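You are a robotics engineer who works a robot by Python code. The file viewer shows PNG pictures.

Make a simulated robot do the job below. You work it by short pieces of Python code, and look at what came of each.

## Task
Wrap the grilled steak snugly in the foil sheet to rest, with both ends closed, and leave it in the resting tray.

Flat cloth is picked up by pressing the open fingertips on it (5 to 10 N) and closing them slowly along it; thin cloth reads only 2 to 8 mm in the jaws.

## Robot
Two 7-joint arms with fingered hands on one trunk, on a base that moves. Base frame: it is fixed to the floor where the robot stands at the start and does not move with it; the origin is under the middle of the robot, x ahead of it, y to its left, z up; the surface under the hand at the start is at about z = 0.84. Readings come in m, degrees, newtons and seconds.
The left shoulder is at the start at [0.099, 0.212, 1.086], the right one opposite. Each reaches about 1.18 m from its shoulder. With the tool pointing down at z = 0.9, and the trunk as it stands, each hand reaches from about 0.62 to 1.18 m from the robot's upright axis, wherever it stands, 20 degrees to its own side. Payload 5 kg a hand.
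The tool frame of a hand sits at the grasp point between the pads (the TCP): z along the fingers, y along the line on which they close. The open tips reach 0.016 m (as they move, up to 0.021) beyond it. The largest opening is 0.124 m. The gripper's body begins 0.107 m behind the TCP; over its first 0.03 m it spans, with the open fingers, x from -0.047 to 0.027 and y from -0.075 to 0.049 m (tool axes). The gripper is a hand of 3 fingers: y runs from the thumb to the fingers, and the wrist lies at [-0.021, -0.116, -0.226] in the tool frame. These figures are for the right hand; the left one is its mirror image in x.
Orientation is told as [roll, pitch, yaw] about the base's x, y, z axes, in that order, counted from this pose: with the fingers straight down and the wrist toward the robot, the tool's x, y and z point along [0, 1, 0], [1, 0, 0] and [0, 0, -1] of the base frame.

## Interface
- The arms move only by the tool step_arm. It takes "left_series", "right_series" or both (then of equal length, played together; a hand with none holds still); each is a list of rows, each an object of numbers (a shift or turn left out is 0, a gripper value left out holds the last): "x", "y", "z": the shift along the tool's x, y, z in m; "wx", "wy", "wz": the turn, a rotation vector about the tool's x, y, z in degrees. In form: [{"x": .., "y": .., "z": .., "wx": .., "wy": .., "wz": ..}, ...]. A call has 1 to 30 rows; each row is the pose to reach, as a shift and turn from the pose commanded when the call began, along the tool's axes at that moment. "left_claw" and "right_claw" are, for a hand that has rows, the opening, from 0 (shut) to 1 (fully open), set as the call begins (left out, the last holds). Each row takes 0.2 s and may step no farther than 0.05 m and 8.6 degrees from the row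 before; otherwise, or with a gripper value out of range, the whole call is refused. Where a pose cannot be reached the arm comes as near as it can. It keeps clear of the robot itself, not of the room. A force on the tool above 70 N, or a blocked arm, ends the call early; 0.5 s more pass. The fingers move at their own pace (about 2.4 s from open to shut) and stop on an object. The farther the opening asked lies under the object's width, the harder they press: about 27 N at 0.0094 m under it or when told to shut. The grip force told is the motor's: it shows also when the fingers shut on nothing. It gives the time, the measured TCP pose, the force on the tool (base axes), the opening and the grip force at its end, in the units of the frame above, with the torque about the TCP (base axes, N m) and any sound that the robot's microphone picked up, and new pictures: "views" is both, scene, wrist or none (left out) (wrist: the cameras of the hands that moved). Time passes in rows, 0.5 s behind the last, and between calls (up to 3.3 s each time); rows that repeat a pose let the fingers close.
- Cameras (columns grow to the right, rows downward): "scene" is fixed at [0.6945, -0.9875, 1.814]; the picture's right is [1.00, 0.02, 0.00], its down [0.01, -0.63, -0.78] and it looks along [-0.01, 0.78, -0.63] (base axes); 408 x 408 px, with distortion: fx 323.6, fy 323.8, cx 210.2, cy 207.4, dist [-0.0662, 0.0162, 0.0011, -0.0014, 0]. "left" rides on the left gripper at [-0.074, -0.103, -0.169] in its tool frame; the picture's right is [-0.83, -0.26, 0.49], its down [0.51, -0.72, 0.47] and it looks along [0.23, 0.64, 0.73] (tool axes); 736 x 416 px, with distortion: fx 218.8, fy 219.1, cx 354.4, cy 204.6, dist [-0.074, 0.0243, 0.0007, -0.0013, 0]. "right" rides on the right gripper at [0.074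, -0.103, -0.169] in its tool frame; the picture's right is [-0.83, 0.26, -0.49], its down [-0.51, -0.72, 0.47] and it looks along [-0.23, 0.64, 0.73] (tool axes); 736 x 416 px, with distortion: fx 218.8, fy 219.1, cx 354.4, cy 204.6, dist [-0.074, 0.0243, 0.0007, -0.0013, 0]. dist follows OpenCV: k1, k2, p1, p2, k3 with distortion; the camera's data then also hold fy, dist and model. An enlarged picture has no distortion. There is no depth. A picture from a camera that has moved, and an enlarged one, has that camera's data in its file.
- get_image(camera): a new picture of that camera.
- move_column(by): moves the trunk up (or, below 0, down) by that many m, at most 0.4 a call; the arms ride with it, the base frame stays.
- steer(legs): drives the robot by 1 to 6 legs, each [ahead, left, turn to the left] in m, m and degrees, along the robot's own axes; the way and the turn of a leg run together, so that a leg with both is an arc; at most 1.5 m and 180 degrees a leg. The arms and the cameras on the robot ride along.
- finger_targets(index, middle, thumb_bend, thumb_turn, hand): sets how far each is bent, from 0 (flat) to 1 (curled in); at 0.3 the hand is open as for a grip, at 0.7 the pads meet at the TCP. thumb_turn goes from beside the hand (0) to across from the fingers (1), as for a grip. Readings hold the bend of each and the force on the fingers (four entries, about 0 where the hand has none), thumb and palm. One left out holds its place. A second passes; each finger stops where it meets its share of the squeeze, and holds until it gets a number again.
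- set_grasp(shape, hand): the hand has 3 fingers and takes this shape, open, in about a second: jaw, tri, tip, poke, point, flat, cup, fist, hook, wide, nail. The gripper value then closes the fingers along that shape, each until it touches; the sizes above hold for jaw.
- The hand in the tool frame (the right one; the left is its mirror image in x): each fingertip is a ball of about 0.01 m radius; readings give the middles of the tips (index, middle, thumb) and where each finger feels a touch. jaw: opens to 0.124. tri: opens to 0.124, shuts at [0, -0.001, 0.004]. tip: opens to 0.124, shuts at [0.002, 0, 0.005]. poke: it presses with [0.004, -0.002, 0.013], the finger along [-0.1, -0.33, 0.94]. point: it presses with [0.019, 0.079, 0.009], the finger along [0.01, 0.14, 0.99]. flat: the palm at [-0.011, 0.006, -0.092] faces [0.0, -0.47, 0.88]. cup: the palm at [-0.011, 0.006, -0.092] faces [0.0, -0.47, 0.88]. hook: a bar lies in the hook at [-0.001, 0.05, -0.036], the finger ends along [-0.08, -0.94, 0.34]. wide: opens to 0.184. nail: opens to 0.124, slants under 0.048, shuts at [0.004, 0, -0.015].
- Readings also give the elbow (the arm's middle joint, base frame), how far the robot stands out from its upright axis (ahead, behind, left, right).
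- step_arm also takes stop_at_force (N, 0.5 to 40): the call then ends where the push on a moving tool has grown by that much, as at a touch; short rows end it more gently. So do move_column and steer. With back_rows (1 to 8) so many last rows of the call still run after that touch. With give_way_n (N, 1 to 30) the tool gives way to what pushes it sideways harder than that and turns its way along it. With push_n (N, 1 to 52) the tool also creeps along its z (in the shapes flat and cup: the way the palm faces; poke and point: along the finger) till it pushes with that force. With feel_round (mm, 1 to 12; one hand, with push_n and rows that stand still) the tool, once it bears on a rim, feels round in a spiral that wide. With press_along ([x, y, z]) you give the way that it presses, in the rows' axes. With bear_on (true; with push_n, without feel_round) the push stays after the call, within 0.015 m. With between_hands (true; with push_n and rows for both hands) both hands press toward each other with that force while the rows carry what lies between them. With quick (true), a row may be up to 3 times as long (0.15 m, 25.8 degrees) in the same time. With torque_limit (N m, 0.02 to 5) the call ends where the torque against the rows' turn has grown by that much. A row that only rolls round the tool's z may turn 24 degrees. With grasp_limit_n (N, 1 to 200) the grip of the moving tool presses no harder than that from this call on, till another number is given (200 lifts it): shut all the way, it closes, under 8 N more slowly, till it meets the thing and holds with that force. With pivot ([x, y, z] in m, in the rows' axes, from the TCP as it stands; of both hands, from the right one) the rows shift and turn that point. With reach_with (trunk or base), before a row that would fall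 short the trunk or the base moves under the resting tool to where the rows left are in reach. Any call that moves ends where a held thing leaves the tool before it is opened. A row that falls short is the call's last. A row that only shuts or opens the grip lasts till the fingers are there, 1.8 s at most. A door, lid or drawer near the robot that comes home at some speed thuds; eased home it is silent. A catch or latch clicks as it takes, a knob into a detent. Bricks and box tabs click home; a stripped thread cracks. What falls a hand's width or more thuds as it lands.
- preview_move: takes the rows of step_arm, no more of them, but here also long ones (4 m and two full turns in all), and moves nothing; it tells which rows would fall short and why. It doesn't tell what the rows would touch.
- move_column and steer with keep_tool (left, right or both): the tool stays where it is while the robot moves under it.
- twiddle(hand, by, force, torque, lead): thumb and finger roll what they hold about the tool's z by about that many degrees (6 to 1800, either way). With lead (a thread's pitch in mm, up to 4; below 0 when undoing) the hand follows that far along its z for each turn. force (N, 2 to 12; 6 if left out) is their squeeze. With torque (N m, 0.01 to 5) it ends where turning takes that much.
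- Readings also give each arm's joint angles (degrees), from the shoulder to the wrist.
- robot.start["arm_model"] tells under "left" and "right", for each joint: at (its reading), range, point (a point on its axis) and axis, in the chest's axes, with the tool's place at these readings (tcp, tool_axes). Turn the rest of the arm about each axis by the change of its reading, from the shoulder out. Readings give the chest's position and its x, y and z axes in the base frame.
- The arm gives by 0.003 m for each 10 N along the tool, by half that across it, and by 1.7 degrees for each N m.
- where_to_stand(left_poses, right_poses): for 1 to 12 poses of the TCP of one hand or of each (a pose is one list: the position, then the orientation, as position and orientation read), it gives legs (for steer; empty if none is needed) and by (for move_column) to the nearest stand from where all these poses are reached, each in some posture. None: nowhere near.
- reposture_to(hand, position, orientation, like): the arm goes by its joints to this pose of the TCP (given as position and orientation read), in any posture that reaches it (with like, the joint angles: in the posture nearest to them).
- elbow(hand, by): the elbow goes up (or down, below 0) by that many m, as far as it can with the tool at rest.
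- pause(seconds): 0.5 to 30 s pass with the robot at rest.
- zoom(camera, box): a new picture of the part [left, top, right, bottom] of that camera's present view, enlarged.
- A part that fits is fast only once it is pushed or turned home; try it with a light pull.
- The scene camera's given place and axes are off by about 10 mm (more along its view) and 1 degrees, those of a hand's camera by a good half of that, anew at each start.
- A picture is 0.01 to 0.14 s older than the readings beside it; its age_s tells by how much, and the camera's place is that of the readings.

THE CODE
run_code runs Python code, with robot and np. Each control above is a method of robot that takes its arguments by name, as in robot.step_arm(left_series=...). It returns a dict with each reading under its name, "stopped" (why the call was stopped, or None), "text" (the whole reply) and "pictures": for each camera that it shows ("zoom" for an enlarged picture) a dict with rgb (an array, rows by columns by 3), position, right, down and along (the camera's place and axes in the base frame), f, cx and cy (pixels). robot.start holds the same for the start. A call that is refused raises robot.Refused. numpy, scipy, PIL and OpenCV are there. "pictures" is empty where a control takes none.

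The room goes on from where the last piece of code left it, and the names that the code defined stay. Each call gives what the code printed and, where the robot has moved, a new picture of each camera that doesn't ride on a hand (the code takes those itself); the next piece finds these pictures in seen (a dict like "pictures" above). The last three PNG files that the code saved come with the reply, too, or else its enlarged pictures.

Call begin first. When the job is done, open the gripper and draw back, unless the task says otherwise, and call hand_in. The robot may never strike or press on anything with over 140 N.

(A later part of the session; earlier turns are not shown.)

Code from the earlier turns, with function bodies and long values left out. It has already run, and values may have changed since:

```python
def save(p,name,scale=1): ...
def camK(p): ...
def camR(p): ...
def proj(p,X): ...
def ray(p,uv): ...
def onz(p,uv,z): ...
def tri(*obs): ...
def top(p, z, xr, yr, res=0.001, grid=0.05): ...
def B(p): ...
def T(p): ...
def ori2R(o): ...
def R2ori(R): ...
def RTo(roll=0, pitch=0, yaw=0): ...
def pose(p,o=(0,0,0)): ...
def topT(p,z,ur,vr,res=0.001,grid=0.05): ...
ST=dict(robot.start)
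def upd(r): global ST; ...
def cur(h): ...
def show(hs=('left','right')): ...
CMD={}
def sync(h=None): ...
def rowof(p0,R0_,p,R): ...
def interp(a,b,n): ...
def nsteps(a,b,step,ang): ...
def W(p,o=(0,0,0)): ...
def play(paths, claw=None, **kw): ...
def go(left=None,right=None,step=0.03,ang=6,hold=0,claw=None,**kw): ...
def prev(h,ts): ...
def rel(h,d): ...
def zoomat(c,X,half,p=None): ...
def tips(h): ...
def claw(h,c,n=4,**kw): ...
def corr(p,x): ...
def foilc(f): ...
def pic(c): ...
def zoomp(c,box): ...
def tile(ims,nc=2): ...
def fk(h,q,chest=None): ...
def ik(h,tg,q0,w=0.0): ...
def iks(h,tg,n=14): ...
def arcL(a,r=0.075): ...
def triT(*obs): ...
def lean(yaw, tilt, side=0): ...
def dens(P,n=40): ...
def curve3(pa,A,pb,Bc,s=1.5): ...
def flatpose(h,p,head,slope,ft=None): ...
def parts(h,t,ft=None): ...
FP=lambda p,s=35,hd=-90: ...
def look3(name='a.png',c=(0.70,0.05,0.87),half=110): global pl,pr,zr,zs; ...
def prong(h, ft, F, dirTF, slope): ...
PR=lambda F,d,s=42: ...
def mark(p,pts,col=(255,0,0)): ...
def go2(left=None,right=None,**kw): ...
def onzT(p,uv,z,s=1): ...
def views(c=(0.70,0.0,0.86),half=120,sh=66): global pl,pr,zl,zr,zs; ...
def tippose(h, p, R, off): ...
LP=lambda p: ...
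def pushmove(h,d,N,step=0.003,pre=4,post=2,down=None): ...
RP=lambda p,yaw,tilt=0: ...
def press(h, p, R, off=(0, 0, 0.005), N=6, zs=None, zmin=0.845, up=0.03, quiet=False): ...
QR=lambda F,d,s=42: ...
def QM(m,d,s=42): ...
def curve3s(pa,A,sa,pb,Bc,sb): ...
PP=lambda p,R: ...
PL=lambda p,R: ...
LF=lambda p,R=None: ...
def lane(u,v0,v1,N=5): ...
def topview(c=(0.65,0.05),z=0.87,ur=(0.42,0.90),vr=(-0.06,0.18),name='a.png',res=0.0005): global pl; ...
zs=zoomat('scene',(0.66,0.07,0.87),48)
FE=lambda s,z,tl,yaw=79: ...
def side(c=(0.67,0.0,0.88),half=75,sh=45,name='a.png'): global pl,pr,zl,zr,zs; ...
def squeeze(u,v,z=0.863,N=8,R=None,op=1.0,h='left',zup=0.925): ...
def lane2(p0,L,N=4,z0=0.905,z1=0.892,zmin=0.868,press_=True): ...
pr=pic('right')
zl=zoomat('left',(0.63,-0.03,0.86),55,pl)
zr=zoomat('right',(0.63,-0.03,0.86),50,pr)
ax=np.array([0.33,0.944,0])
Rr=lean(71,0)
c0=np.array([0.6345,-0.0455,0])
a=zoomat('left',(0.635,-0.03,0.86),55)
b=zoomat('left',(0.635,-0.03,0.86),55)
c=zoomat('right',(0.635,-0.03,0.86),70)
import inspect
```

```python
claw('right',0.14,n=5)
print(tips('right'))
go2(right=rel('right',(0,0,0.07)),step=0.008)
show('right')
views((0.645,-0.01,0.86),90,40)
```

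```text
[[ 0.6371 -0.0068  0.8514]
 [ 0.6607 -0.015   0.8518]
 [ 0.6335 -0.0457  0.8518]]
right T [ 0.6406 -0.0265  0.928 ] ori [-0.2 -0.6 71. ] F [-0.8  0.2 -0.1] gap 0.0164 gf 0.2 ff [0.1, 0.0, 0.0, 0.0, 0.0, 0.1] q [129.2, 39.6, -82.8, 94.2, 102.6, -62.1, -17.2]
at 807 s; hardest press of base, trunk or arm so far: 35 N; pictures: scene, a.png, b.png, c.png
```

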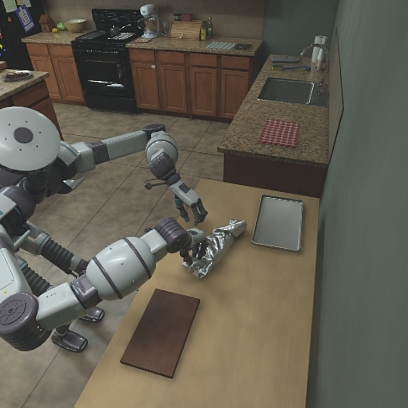

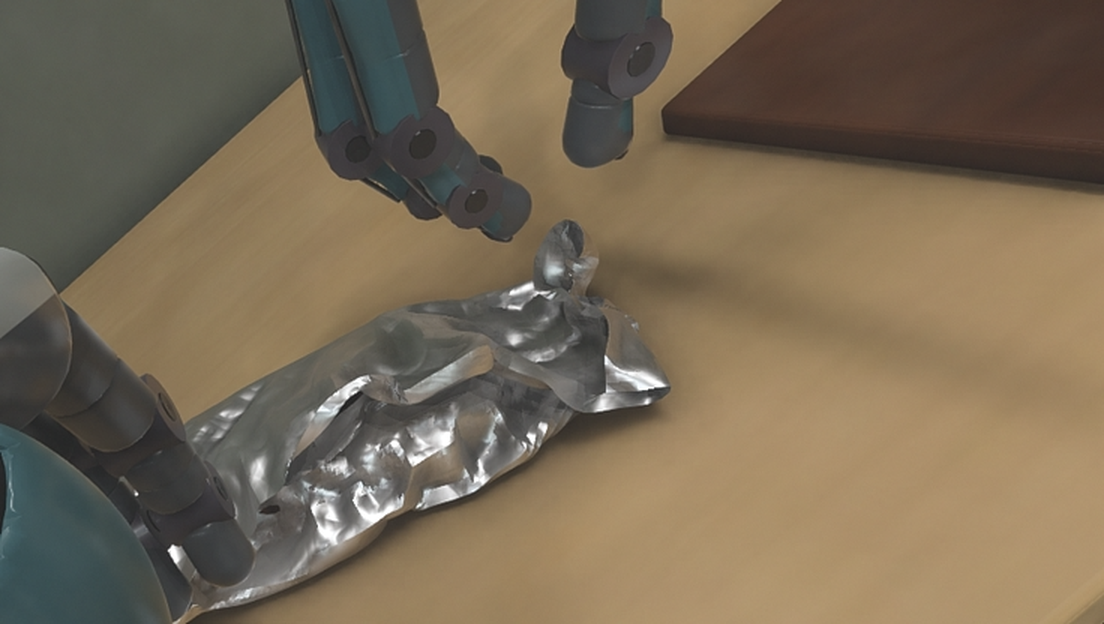

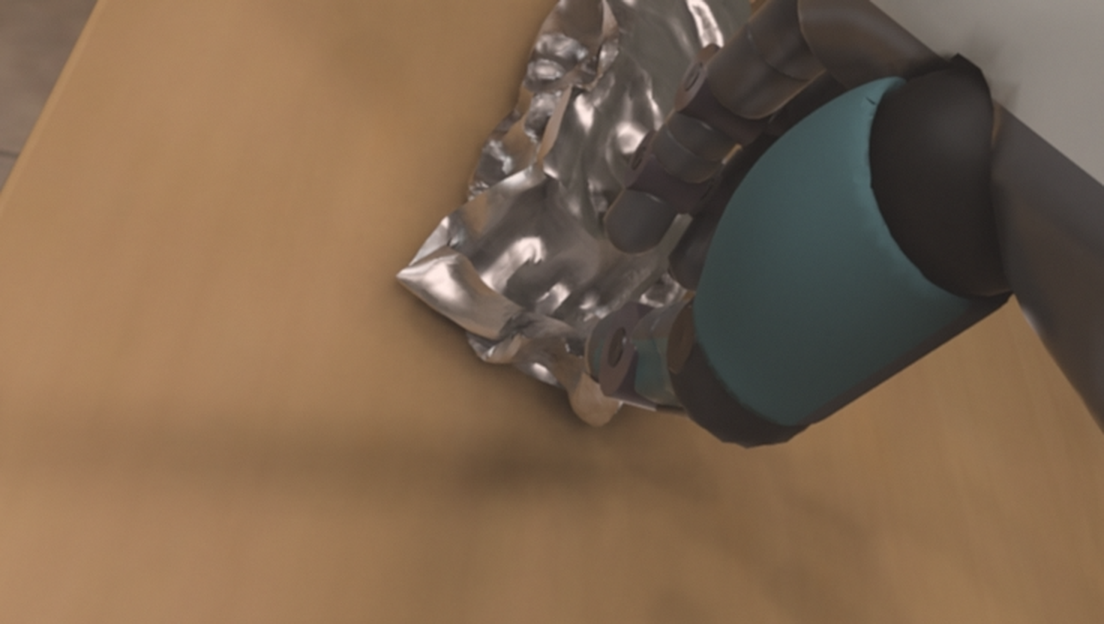

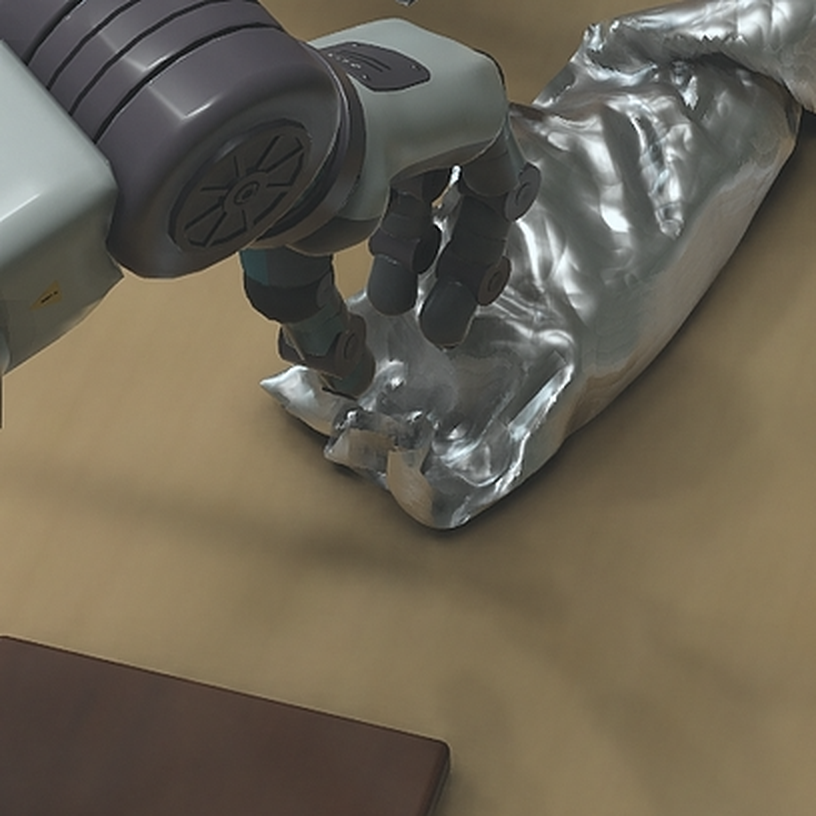

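```python
go2(right=W((0.66,-0.10,0.96),lean(71,0)),step=0.02)
views((0.645,-0.01,0.86),70,36)
I=topT(pr,0.85,(0.54,0.76),(-0.08,0.12),0.0004); I.save('c.png')
```

```text
at 808 s; hardest press of base, trunk or arm so far: 35 N; pictures: scene, a.png, b.png, c.png
```

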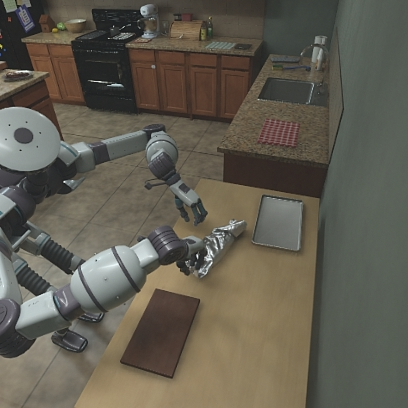

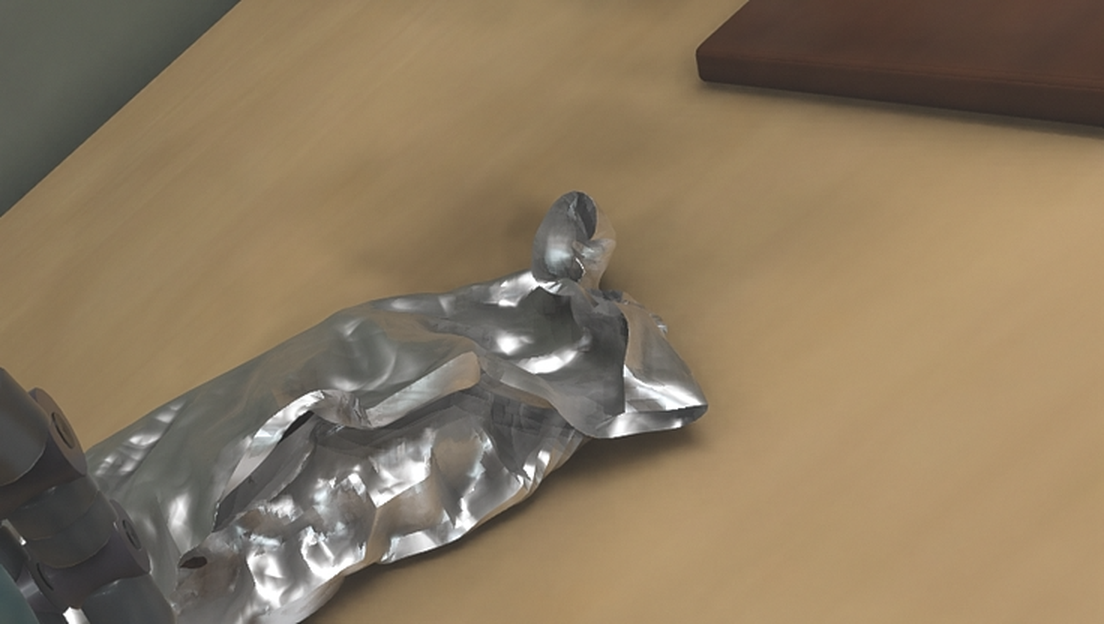

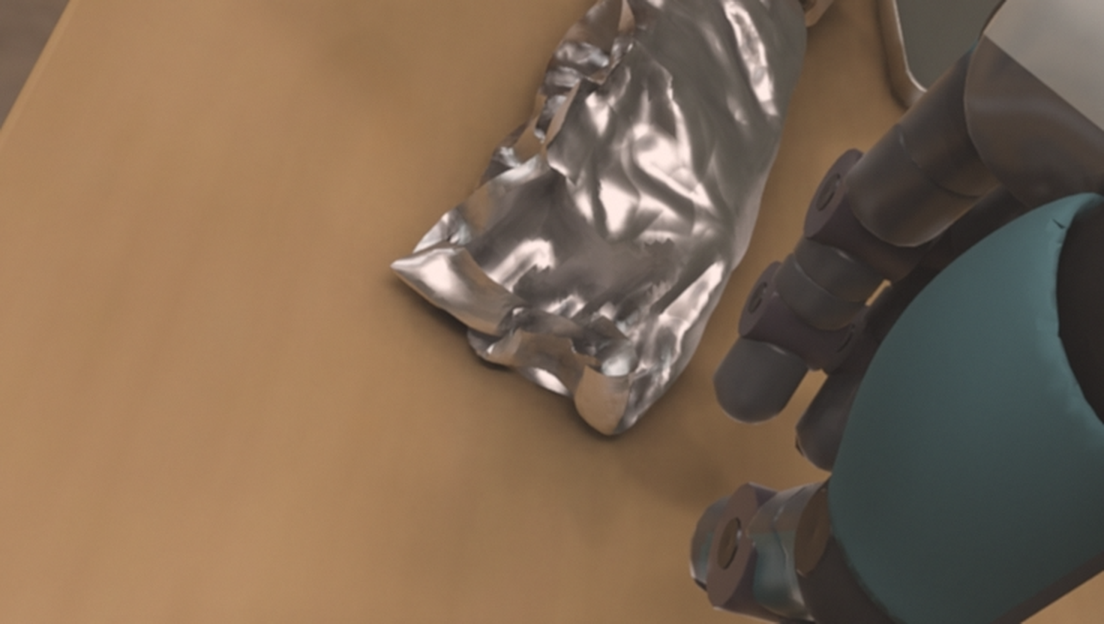

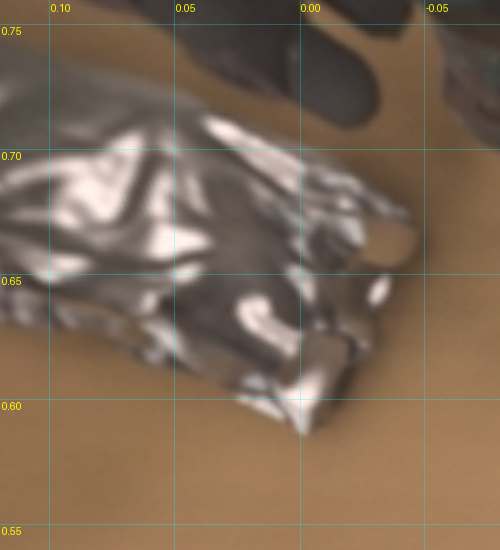

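```python
for a_,b_ in [((705,408),(392,266)),((573,193),(600,372)),((625,315),(512,312)),((490,362),(548,165)),((590,437),(440,222)),((330,395),(583,83))]:
    print(triT((zl,a_,1.5),(zr,b_,1.5)))
save(zl,'a.png',1.5); 
z2=zoomat('right',(0.64,-0.015,0.86),35,pr); save(z2,'b.png',1.5)
save(zs,'c.png',2)
```

```text
(array([ 0.5844, -0.0078,  0.8563]), [0.0023, 0.0023])
(array([ 0.6517, -0.0419,  0.884 ]), [0.0016, 0.0016])
(array([ 0.622 , -0.0202,  0.8652]), [0.0033, 0.0033])
(array([0.622 , 0.025 , 0.8885]), [0.0032, 0.0032])
(array([0.5989, 0.0152, 0.8569]), [0.0003, 0.0003])
(array([0.6339, 0.0622, 0.9003]), [0.004, 0.004])
at 808 s; hardest press of base, trunk or arm so far: 35 N; pictures: a.png, b.png, c.png
```

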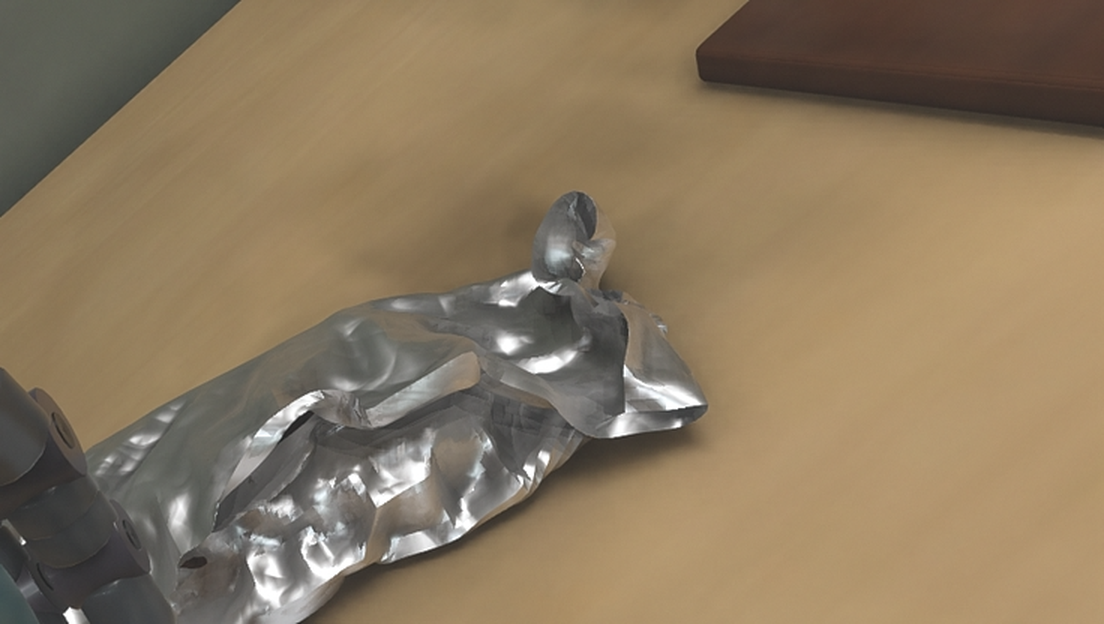

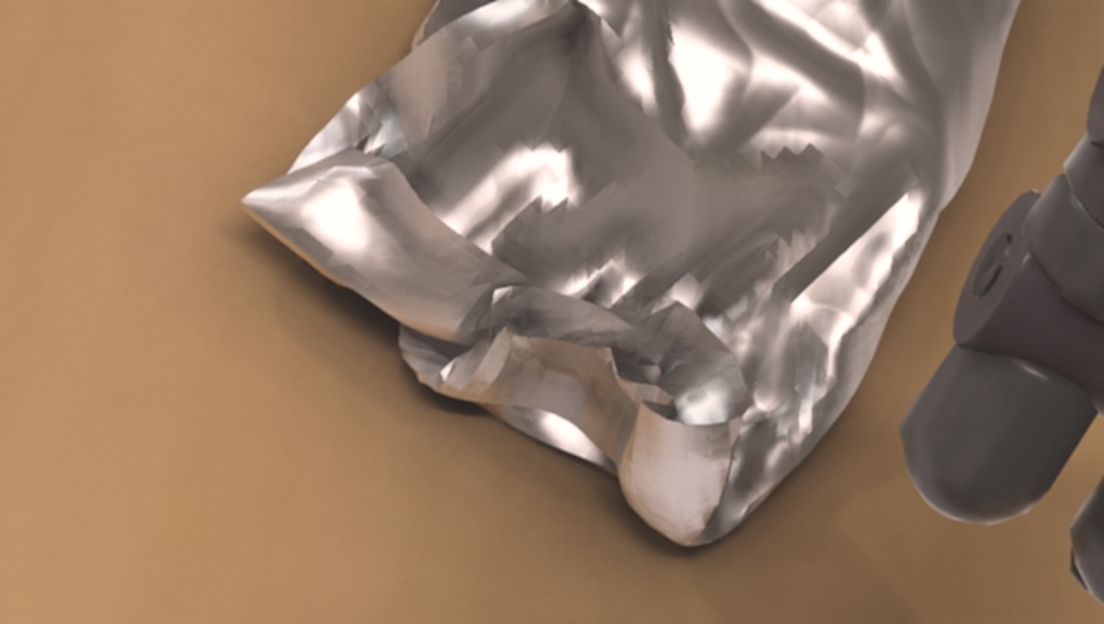

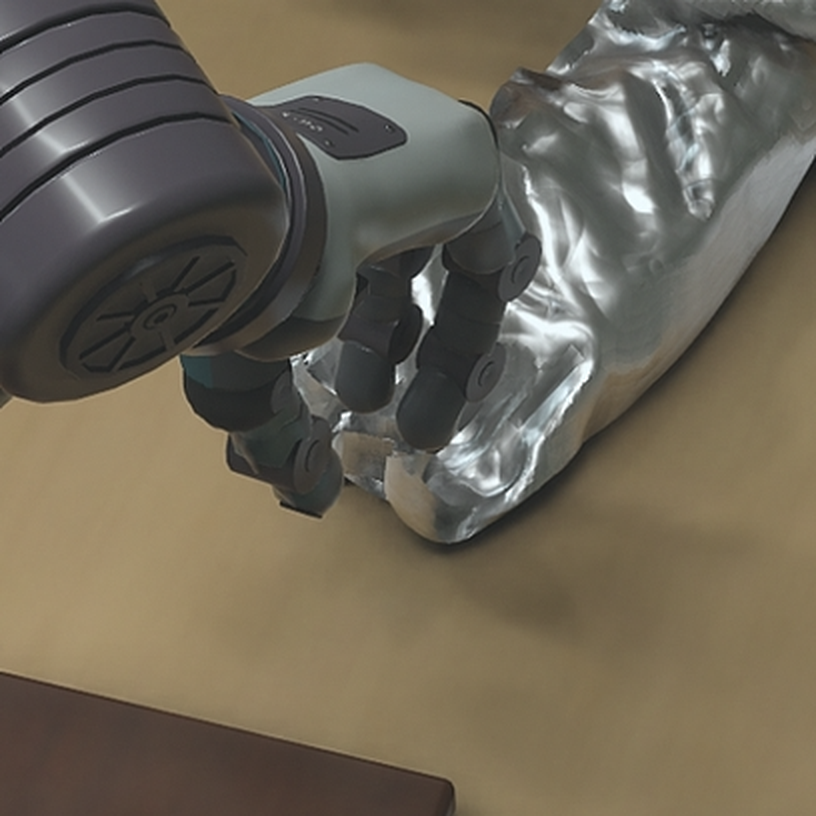

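```python
a=np.array([0.33,0.944,0]); Rr=lean(71,0)
ft=np.array(ST['right_fingertips']); OFR=(ft[0]+ft[1])/2; print(OFR)
RF=lambda p,R=None: tippose('right',p,Rr if R is None else R,OFR)
p0=np.array([0.643,-0.037,0])
go2(right=[RF(p0-0.045*a+[0,0,0.93]),RF(p0-0.045*a+[0,0,0.872])],step=0.015,hold=1)
print(tips('right'))
go2(right=[RF(p0+0.012*a+[0,0,0.872])],step=0.004,stop_at_force=4)
print(tips('right')); show('right')
views((0.645,-0.01,0.86),70,36)
```

```text
[-0.0029  0.0184  0.0049]
[[ 0.6149 -0.076   0.8787]
 [ 0.6383 -0.0851  0.8788]
 [ 0.6111 -0.1158  0.8788]]
[[ 0.6332 -0.0219  0.8795]
 [ 0.6566 -0.031   0.8797]
 [ 0.6295 -0.0617  0.8797]]
right T [ 0.6362 -0.043   0.8843] ori [-0.2 -0.5 71. ] F [0.4 0.4 0.2] gap 0.0164 gf 0.0 ff [0.0, 0.0, 0.1, 0.1, 0.1, 0.0] q [126.3, 41.7, -84.0, 95.8, 101.1, -59.5, -18.7]
at 814 s; hardest press of base, trunk or arm so far: 35 N; pictures: scene, a.png, b.png, c.png
```

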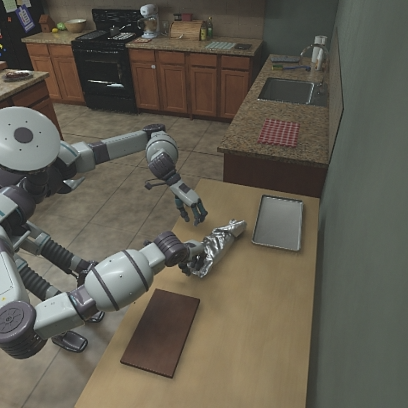

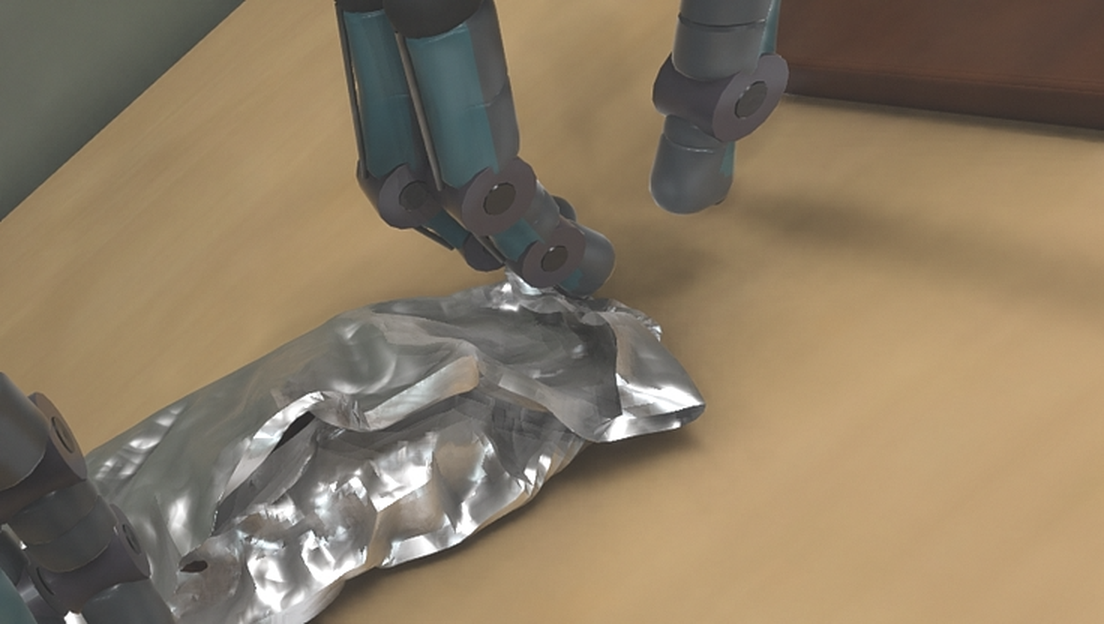

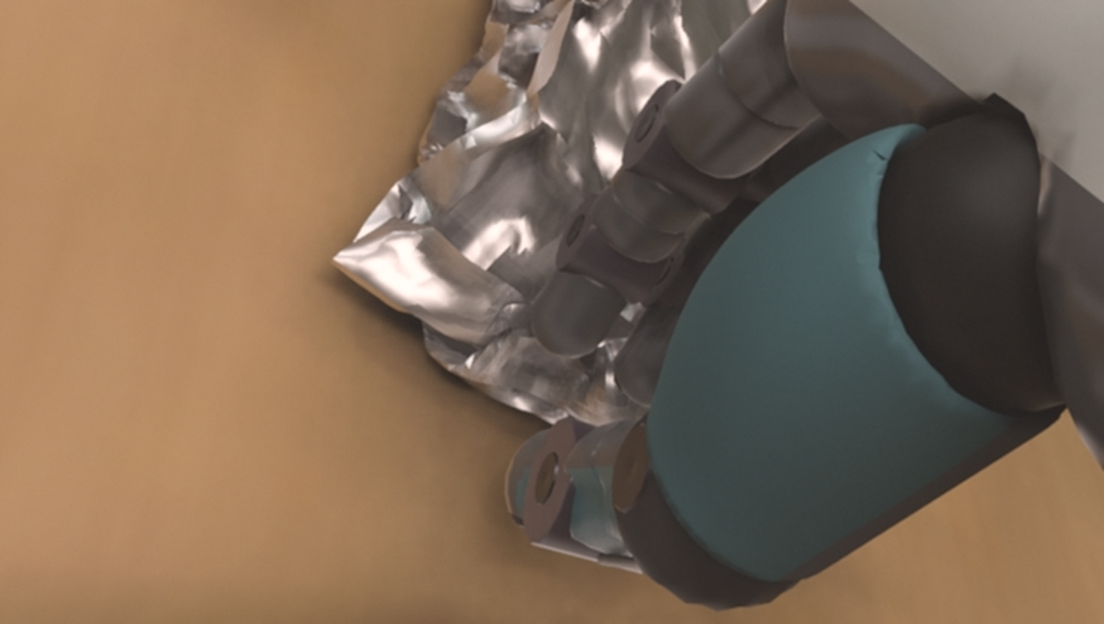

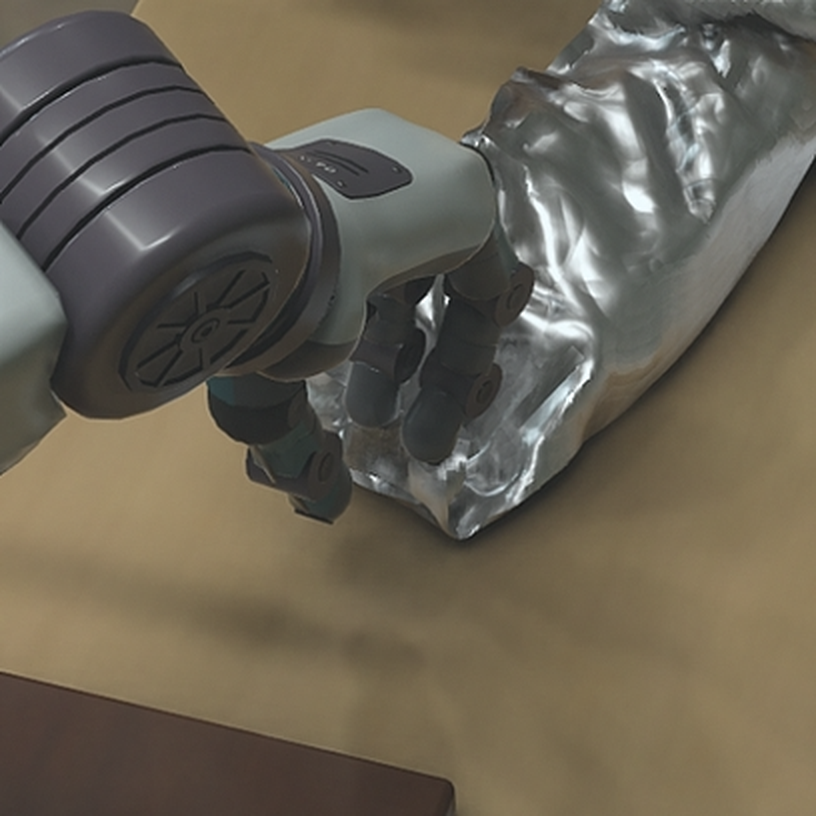

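```python
go2(right=[RF(p0+0.017*a+[0,0,0.858]),RF(p0+0.017*a+[0,0,0.84])],step=0.003,stop_at_force=4)
pushmove('right',(0,0,0),8,pre=5,post=0)
print(tips('right')); show('right')
go2(right=rel('right',(0,0,0.05)),step=0.01)
go2(right=W((0.66,-0.10,0.96),lean(71,0)),step=0.02)
pl=pic('left'); pr=pic('right'); zl=zoomat('left',(0.64,0.0,0.86),60,pl); zr=zoomat('right',(0.64,-0.005,0.86),40,pr); zs=zoomat('scene',(0.645,-0.01,0.86),36)
save(zl,'a.png',1.5); save(zr,'b.png',1.5); save(zs,'c.png',2)
```

```text
stopped: stopped in row 6 (right hand): the force on the tool changed by as much as was asked; the commanded pose now lies on the row's line, as far along as the tool got
[[ 0.6357 -0.018   0.8501]
 [ 0.6588 -0.026   0.8507]
 [ 0.6322 -0.0569  0.8507]]
right T [ 0.6389 -0.0381  0.8553] ori [-0.3 -0.6 71. ] F [ 0.2 -1.   9.3] gap 0.0176 gf 0.1 ff [0.1, 0.0, 0.0, 0.0, 6.5, 0.0] q [124.0, 41.3, -84.0, 95.6, 99.2, -58.1, -18.9]
at 822 s; hardest press of base, trunk or arm so far: 35 N; pictures: scene, a.png, b.png, c.png
```

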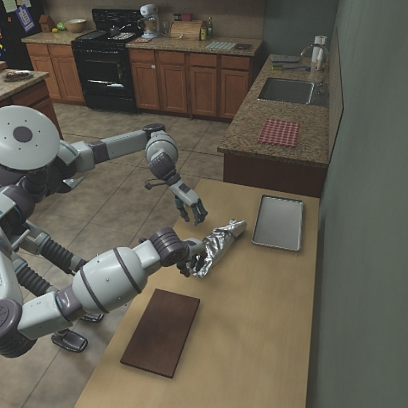

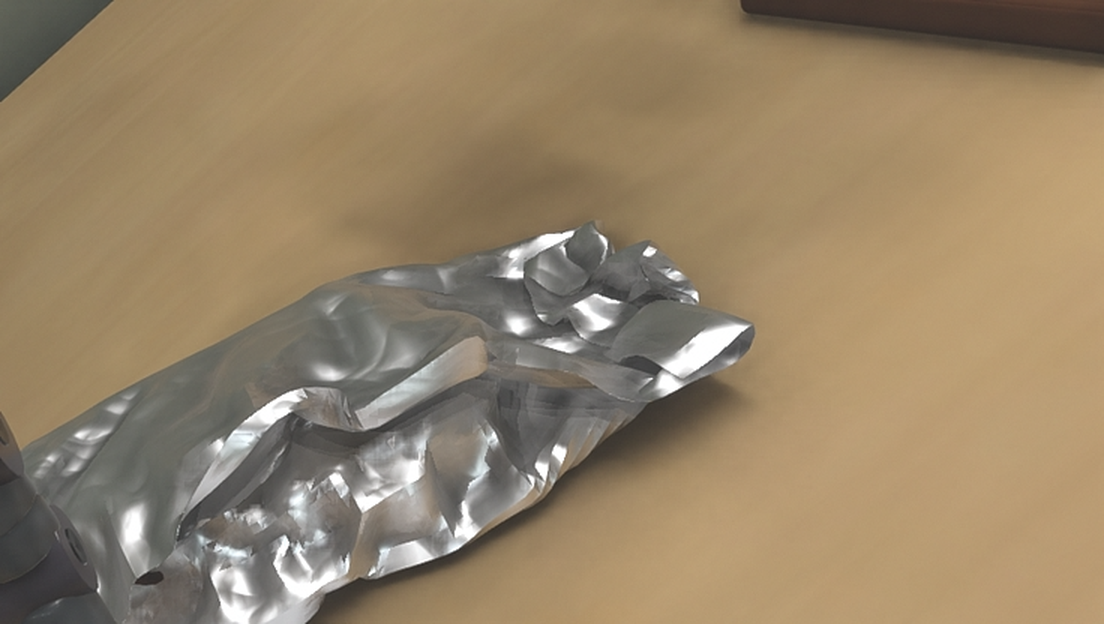

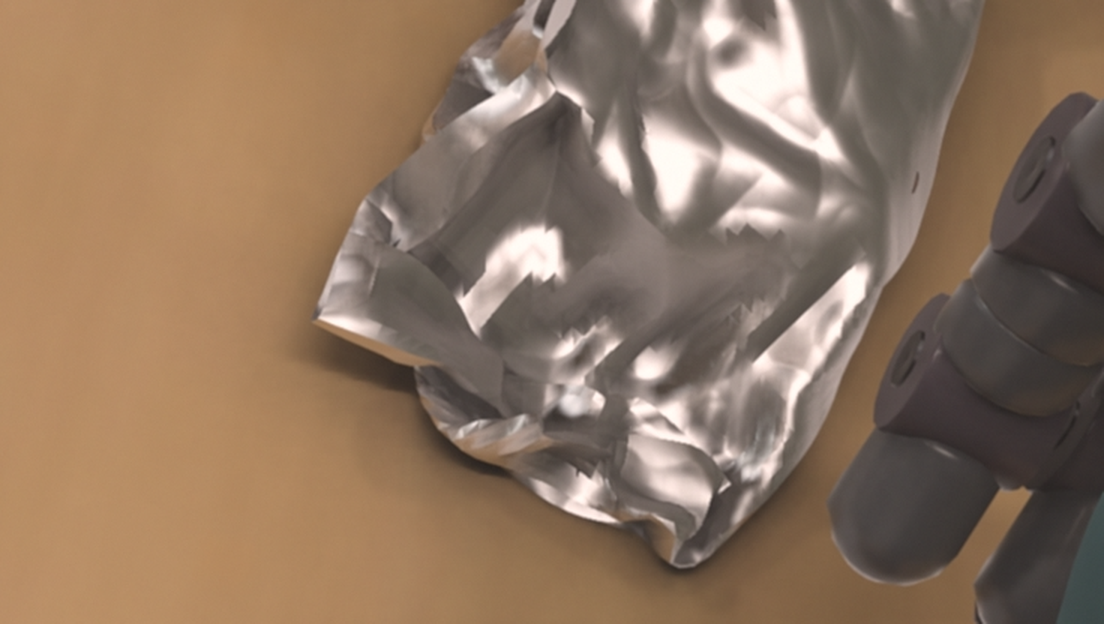

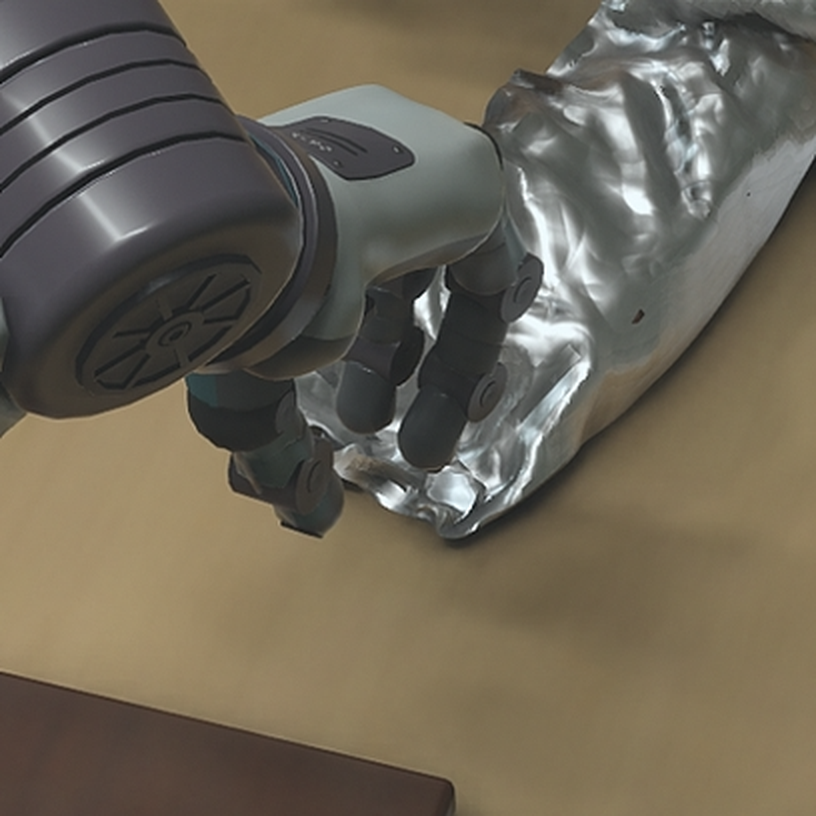

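```python
Rr=lean(71,-8)
p1=np.array([0.612,-0.030,0])
go2(right=[RF(p1-0.03*a+[0,0,0.92]),RF(p1-0.03*a+[0,0,0.866])],step=0.015,hold=1)
print(tips('right'))
dz=cur('right')[0][2]-CMD['right'][0][2]; print(dz)
go2(right=[RF(p1+0.008*a+[0,0,0.866-dz]),RF(p1+0.014*a+[0,0,0.857-dz]),RF(p1+0.014*a+[0,0,0.84])],step=0.003,stop_at_force=4)
pushmove('right',(0,0,0),8,pre=5,post=0)
print(tips('right')); show('right')
go2(right=rel('right',(0,0,0.05)),step=0.01)
go2(right=W((0.66,-0.10,0.96),lean(71,0)),step=0.02)
def v3(c=(0.64,0.0,0.86),hl=60,hr=40,hs=36):
    global pl,pr,zl,zr,zs
    pl=pic('left'); pr=pic('right'); zl=zoomat('left',c,hl,pl); zr=zoomat('right',c,hr,pr); zs=zoomat('scene',c,hs)
    save(zl,'a.png',1.5); save(zr,'b.png',1.5); save(zs,'c.png',2)
v3()
```

```text
[[ 0.5909 -0.0556  0.8634]
 [ 0.6135 -0.0624  0.8627]
 [ 0.5874 -0.094   0.8694]]
-0.0023635851910618344
stopped: stopped in row 4 (right hand): the force on the tool changed by as much as was asked; the commanded pose now lies on the row's line, as far along as the tool got
[[ 0.6063 -0.0139  0.8505]
 [ 0.6277 -0.0212  0.8513]
 [ 0.601  -0.0513  0.8565]]
right T [ 0.608  -0.0322  0.8583] ori [ 0.1  7.4 70.8] F [ 0.4 -1.   7.6] gap 0.0168 gf 0.1 ff [7.0, 0.0, 0.0, 0.0, 0.0, 0.0] q [125.7, 39.1, -85.6, 97.9, 96.1, -64.8, -12.5]
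at 835 s; hardest press of base, trunk or arm so far: 35 N; pictures: scene, a.png, b.png, c.png
```

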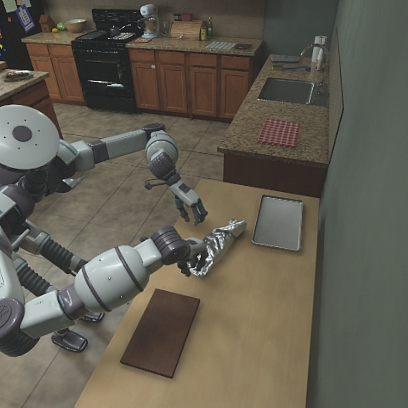

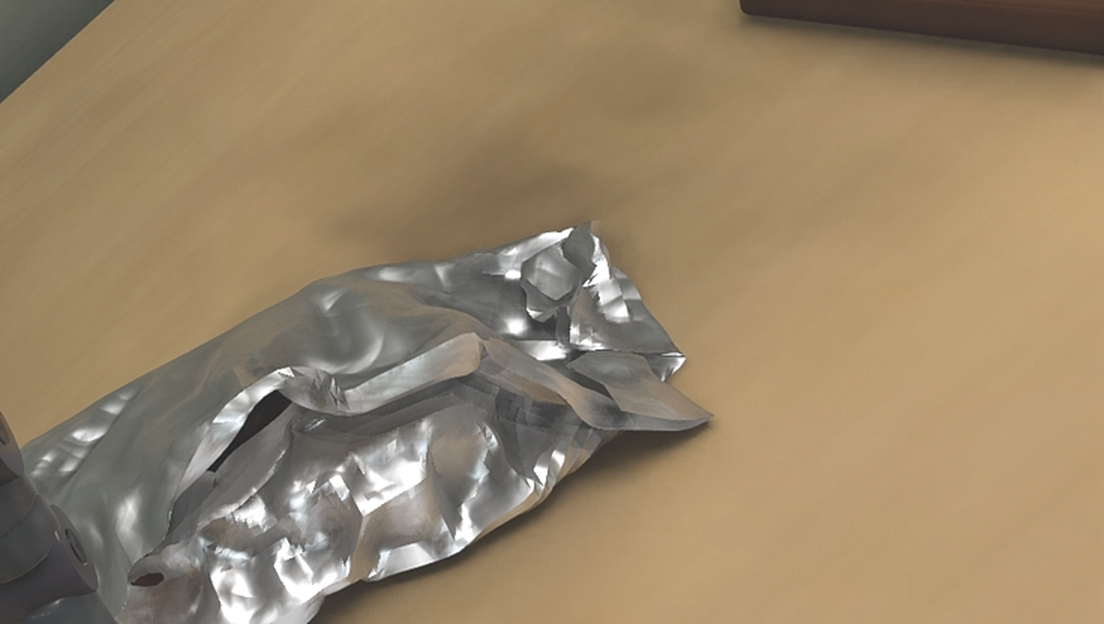

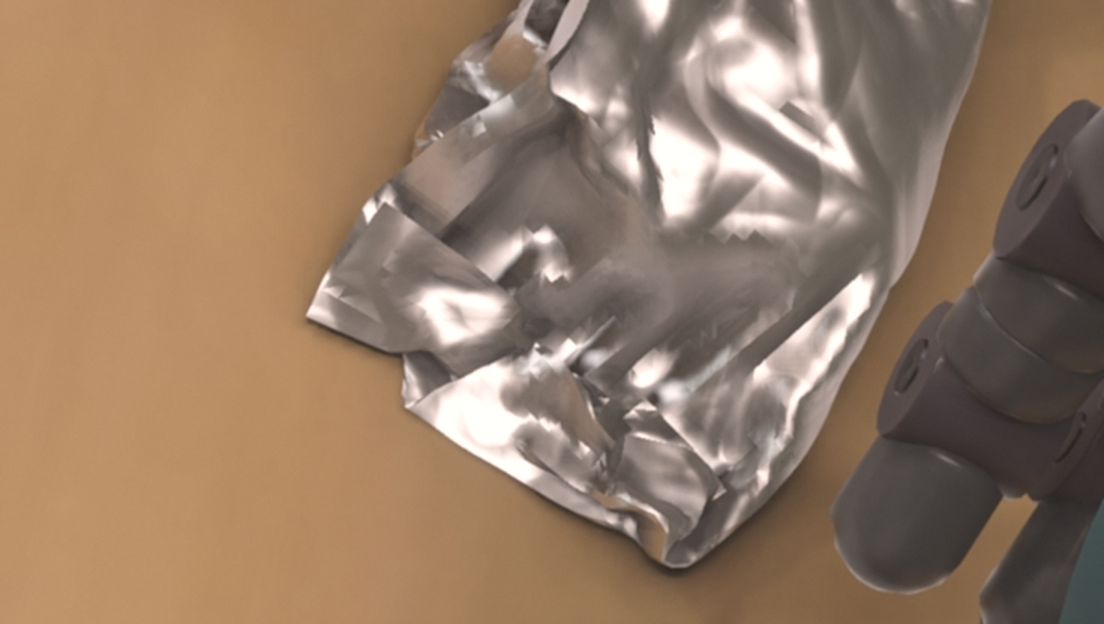

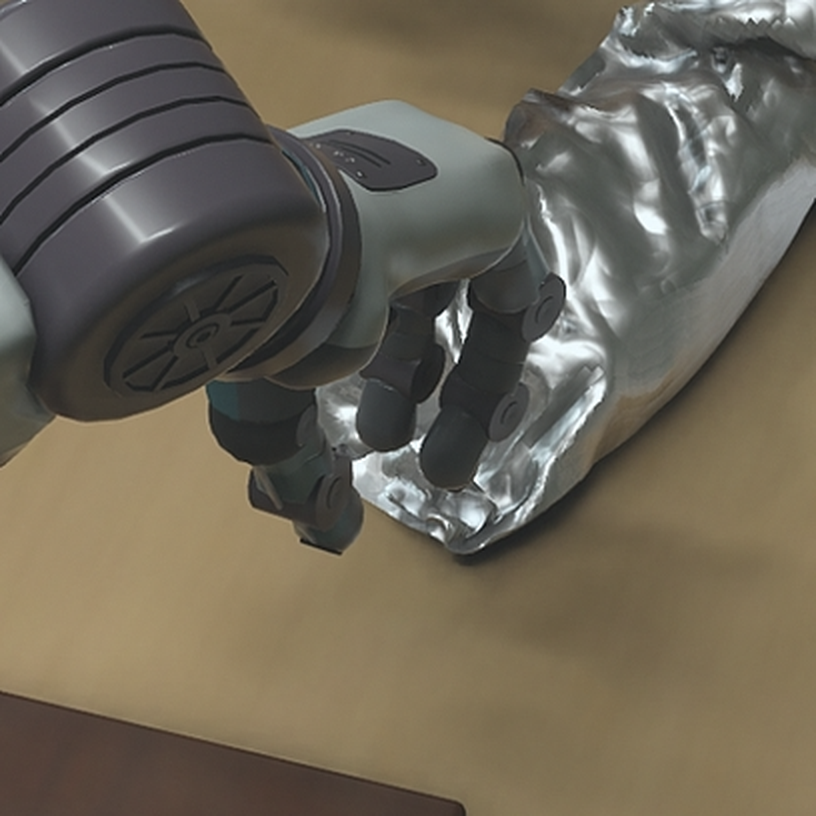

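```python
p2=np.array([0.652,-0.033,0])
go2(right=[RF(p2+[0,0,0.92]),RF(p2+[0,0,0.872])],step=0.015)
go2(right=[RF(p2+[0,0,0.84])],step=0.003,stop_at_force=4)
pushmove('right',(0,0,0),7,pre=4,post=0)
print(tips('right')); show('right')
go2(right=rel('right',(0,0,0.05)),step=0.01)
go2(right=W((0.64,-0.14,0.98),lean(71,0)),step=0.02)
I=topview((0.66,0.13),0.87,(0.54,0.86),(-0.08,0.33),'a.png',0.0004)
zs=zoomat('scene',(0.69,0.12,0.86),50); save(zs,'c.png',2)
pr=pic('right'); zr=zoomat('right',(0.68,0.08,0.86),45,pr); save(zr,'b.png',1.5)
```

```text
stopped: stopped in row 8 (right hand): the force on the tool changed by as much as was asked; the commanded pose now lies on the row's line, as far along as the tool got
[[ 0.6405 -0.028   0.8502]
 [ 0.6638 -0.0371  0.8507]
 [ 0.6361 -0.0668  0.8565]]
right T [ 0.6431 -0.0476  0.8579] ori [ 0.   8.5 70.9] F [1.4 0.8 6.2] gap 0.0181 gf 0.0 ff [1.7, 0.1, 0.1, 0.0, 0.0, 0.0] q [125.5, 37.6, -85.1, 91.6, 97.6, -66.8, -17.8]
at 846 s; hardest press of base, trunk or arm so far: 35 N; pictures: scene, a.png, c.png, b.png
```

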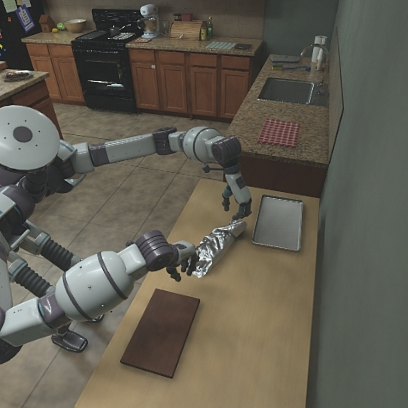

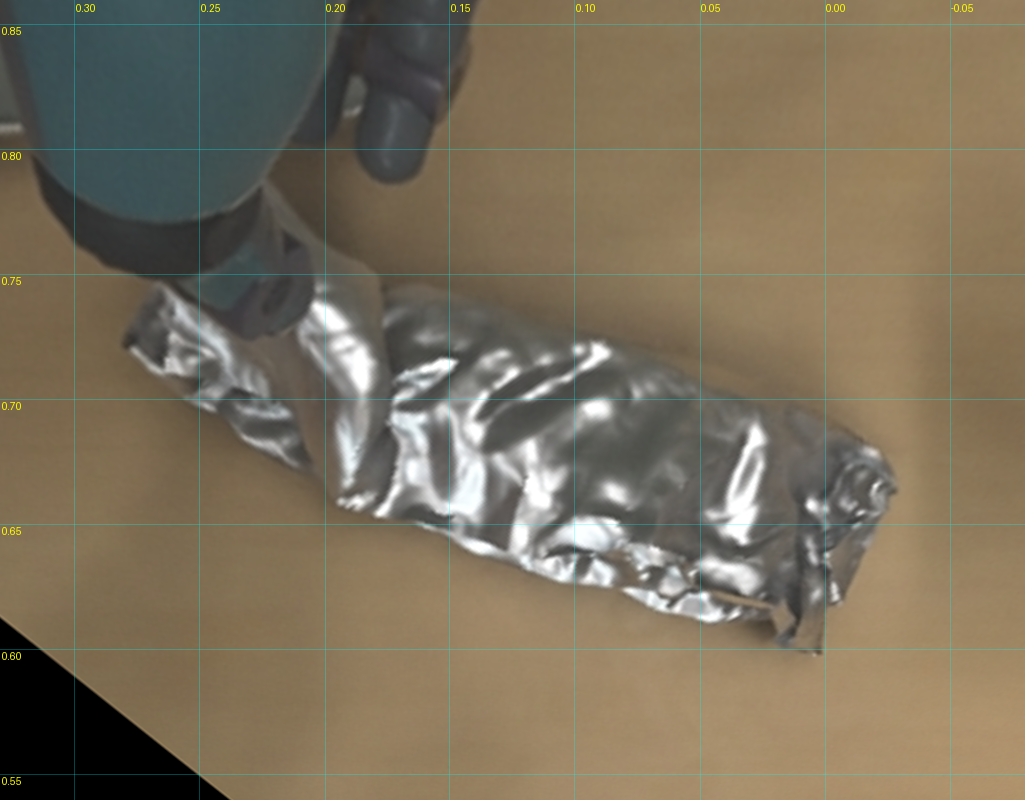

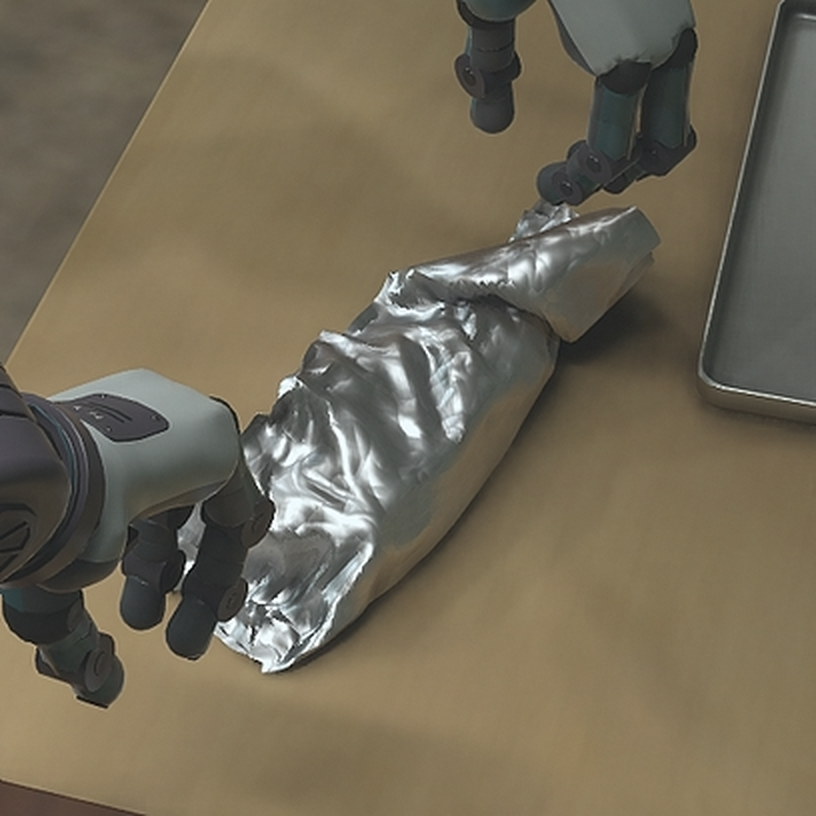

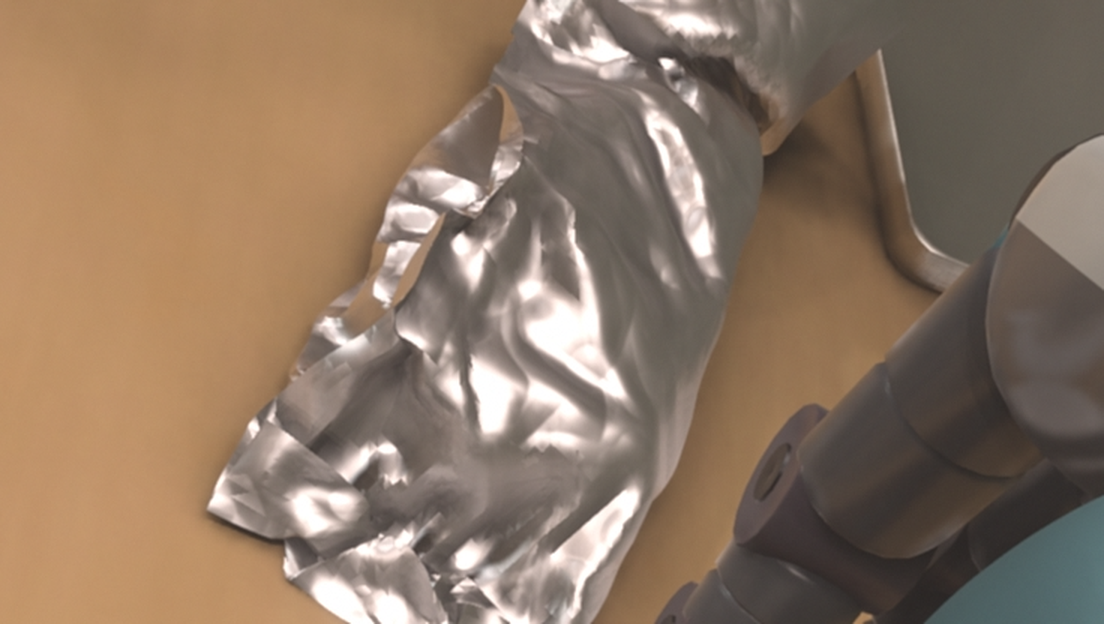

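```python
prev('left',[W((0.74,0.27,1.0),lean(-60,0)),W((0.74,0.30,0.97),lean(-109,0)),W((0.76,0.27,0.856),lean(-109,0)),W((0.73,0.22,0.856),lean(-109,-8))])
```

```text
at 846 s; hardest press of base, trunk or arm so far: 35 N; pictures: scene
```

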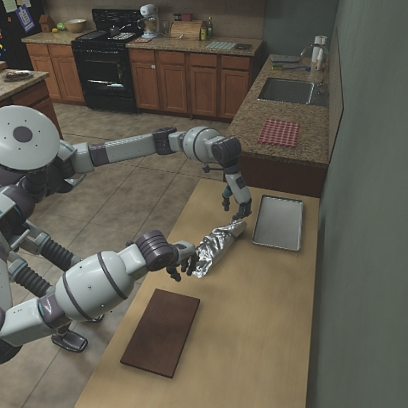

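```python
print(prev('left',[W((0.74,0.27,1.0),lean(-60,0)),W((0.74,0.30,0.97),lean(-109,0)),W((0.76,0.27,0.856),lean(-109,0)),W((0.73,0.22,0.856),lean(-109,-8))]))
show()
print({k:v for k,v in ST.items() if 'base' in k or 'chest' in k or 'stands' in k or 'out' in k})
```

```text
every row is in reach
left fingertips at the last pose, as now bent (base frame): [[0.743, 0.008, 0.848], [0.763, -0.005, 0.848], [0.777, 0.044, 0.856]]
left T [0.7317 0.1789 1.0007] ori [ -0.1  15.4 -25. ] F [-0.4 -0.  -0.2] gap 0.0278 gf 0.0 ff [0.0, 0.1, 0.0, 0.1, 0.1, 0.0] q [130.6, 35.3, -73.5, 76.1, 83.1, -87.8, 14.6]
right T [ 0.6414 -0.1424  0.9771] ori [-0.1  0.1 70.9] F [ 0.3 -0.6  0.3] gap 0.0172 gf 0.1 ff [0.0, 0.0, 0.0, 0.0, 0.0, 0.0] q [129.3, 47.8, -77.4, 92.5, 107.9, -70.7, -25.9]
{'stands out': [0.973, 0.299, 0.551, 0.631], 'chest position': [-0.0666, 0.0173, 1.0836], 'chest axes': [[0.7739, -0.1999, -0.601], [0.2505, 0.9681, 0.0005], [0.5817, -0.1509, 0.7993]], "left joints allow a turn about the tool's z of": [80.0, -130.0], "right joints allow a turn about the tool's z of": [210.0, -140.0], 'right hand out of reach, approached as far as the arm can': 'row 3 (row 3: joint 4 at its end (1 is at the shoulder); short by 0.008 m and 5.0 degrees)', 'left hand out of reach, approached as far as the arm can': 'row 6 (row 6: the arm is stretched; short by 0.006 m and 3.0 degrees)', 'hardest press of base, trunk or arm so far': '35 N'}
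at 846 s; hardest press of base, trunk or arm so far: 35 N; pictures: scene
```

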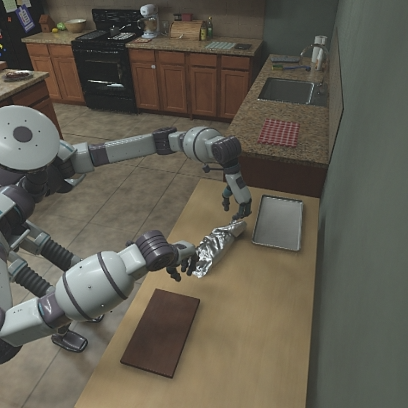

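```python
go2(left=[W((0.74,0.27,1.0),lean(-60,0)),W((0.78,0.34,0.96),lean(-109,0))],step=0.02)
show('left')
v3((0.73,0.23,0.86),55,25,30)
```

```text
left T [0.7765 0.3367 0.9642] ori [  -0.1    0.3 -105.6] F [-0.7 -0.2 -0.3] gap 0.0278 gf 0.0 ff [0.0, 0.1, 0.0, 0.0, 0.0, 0.0] q [132.9, 18.3, -71.1, 9.9, 106.2, -112.5, -105.3]
at 852 s; hardest press of base, trunk or arm so far: 35 N; pictures: scene, a.png, b.png, c.png
```

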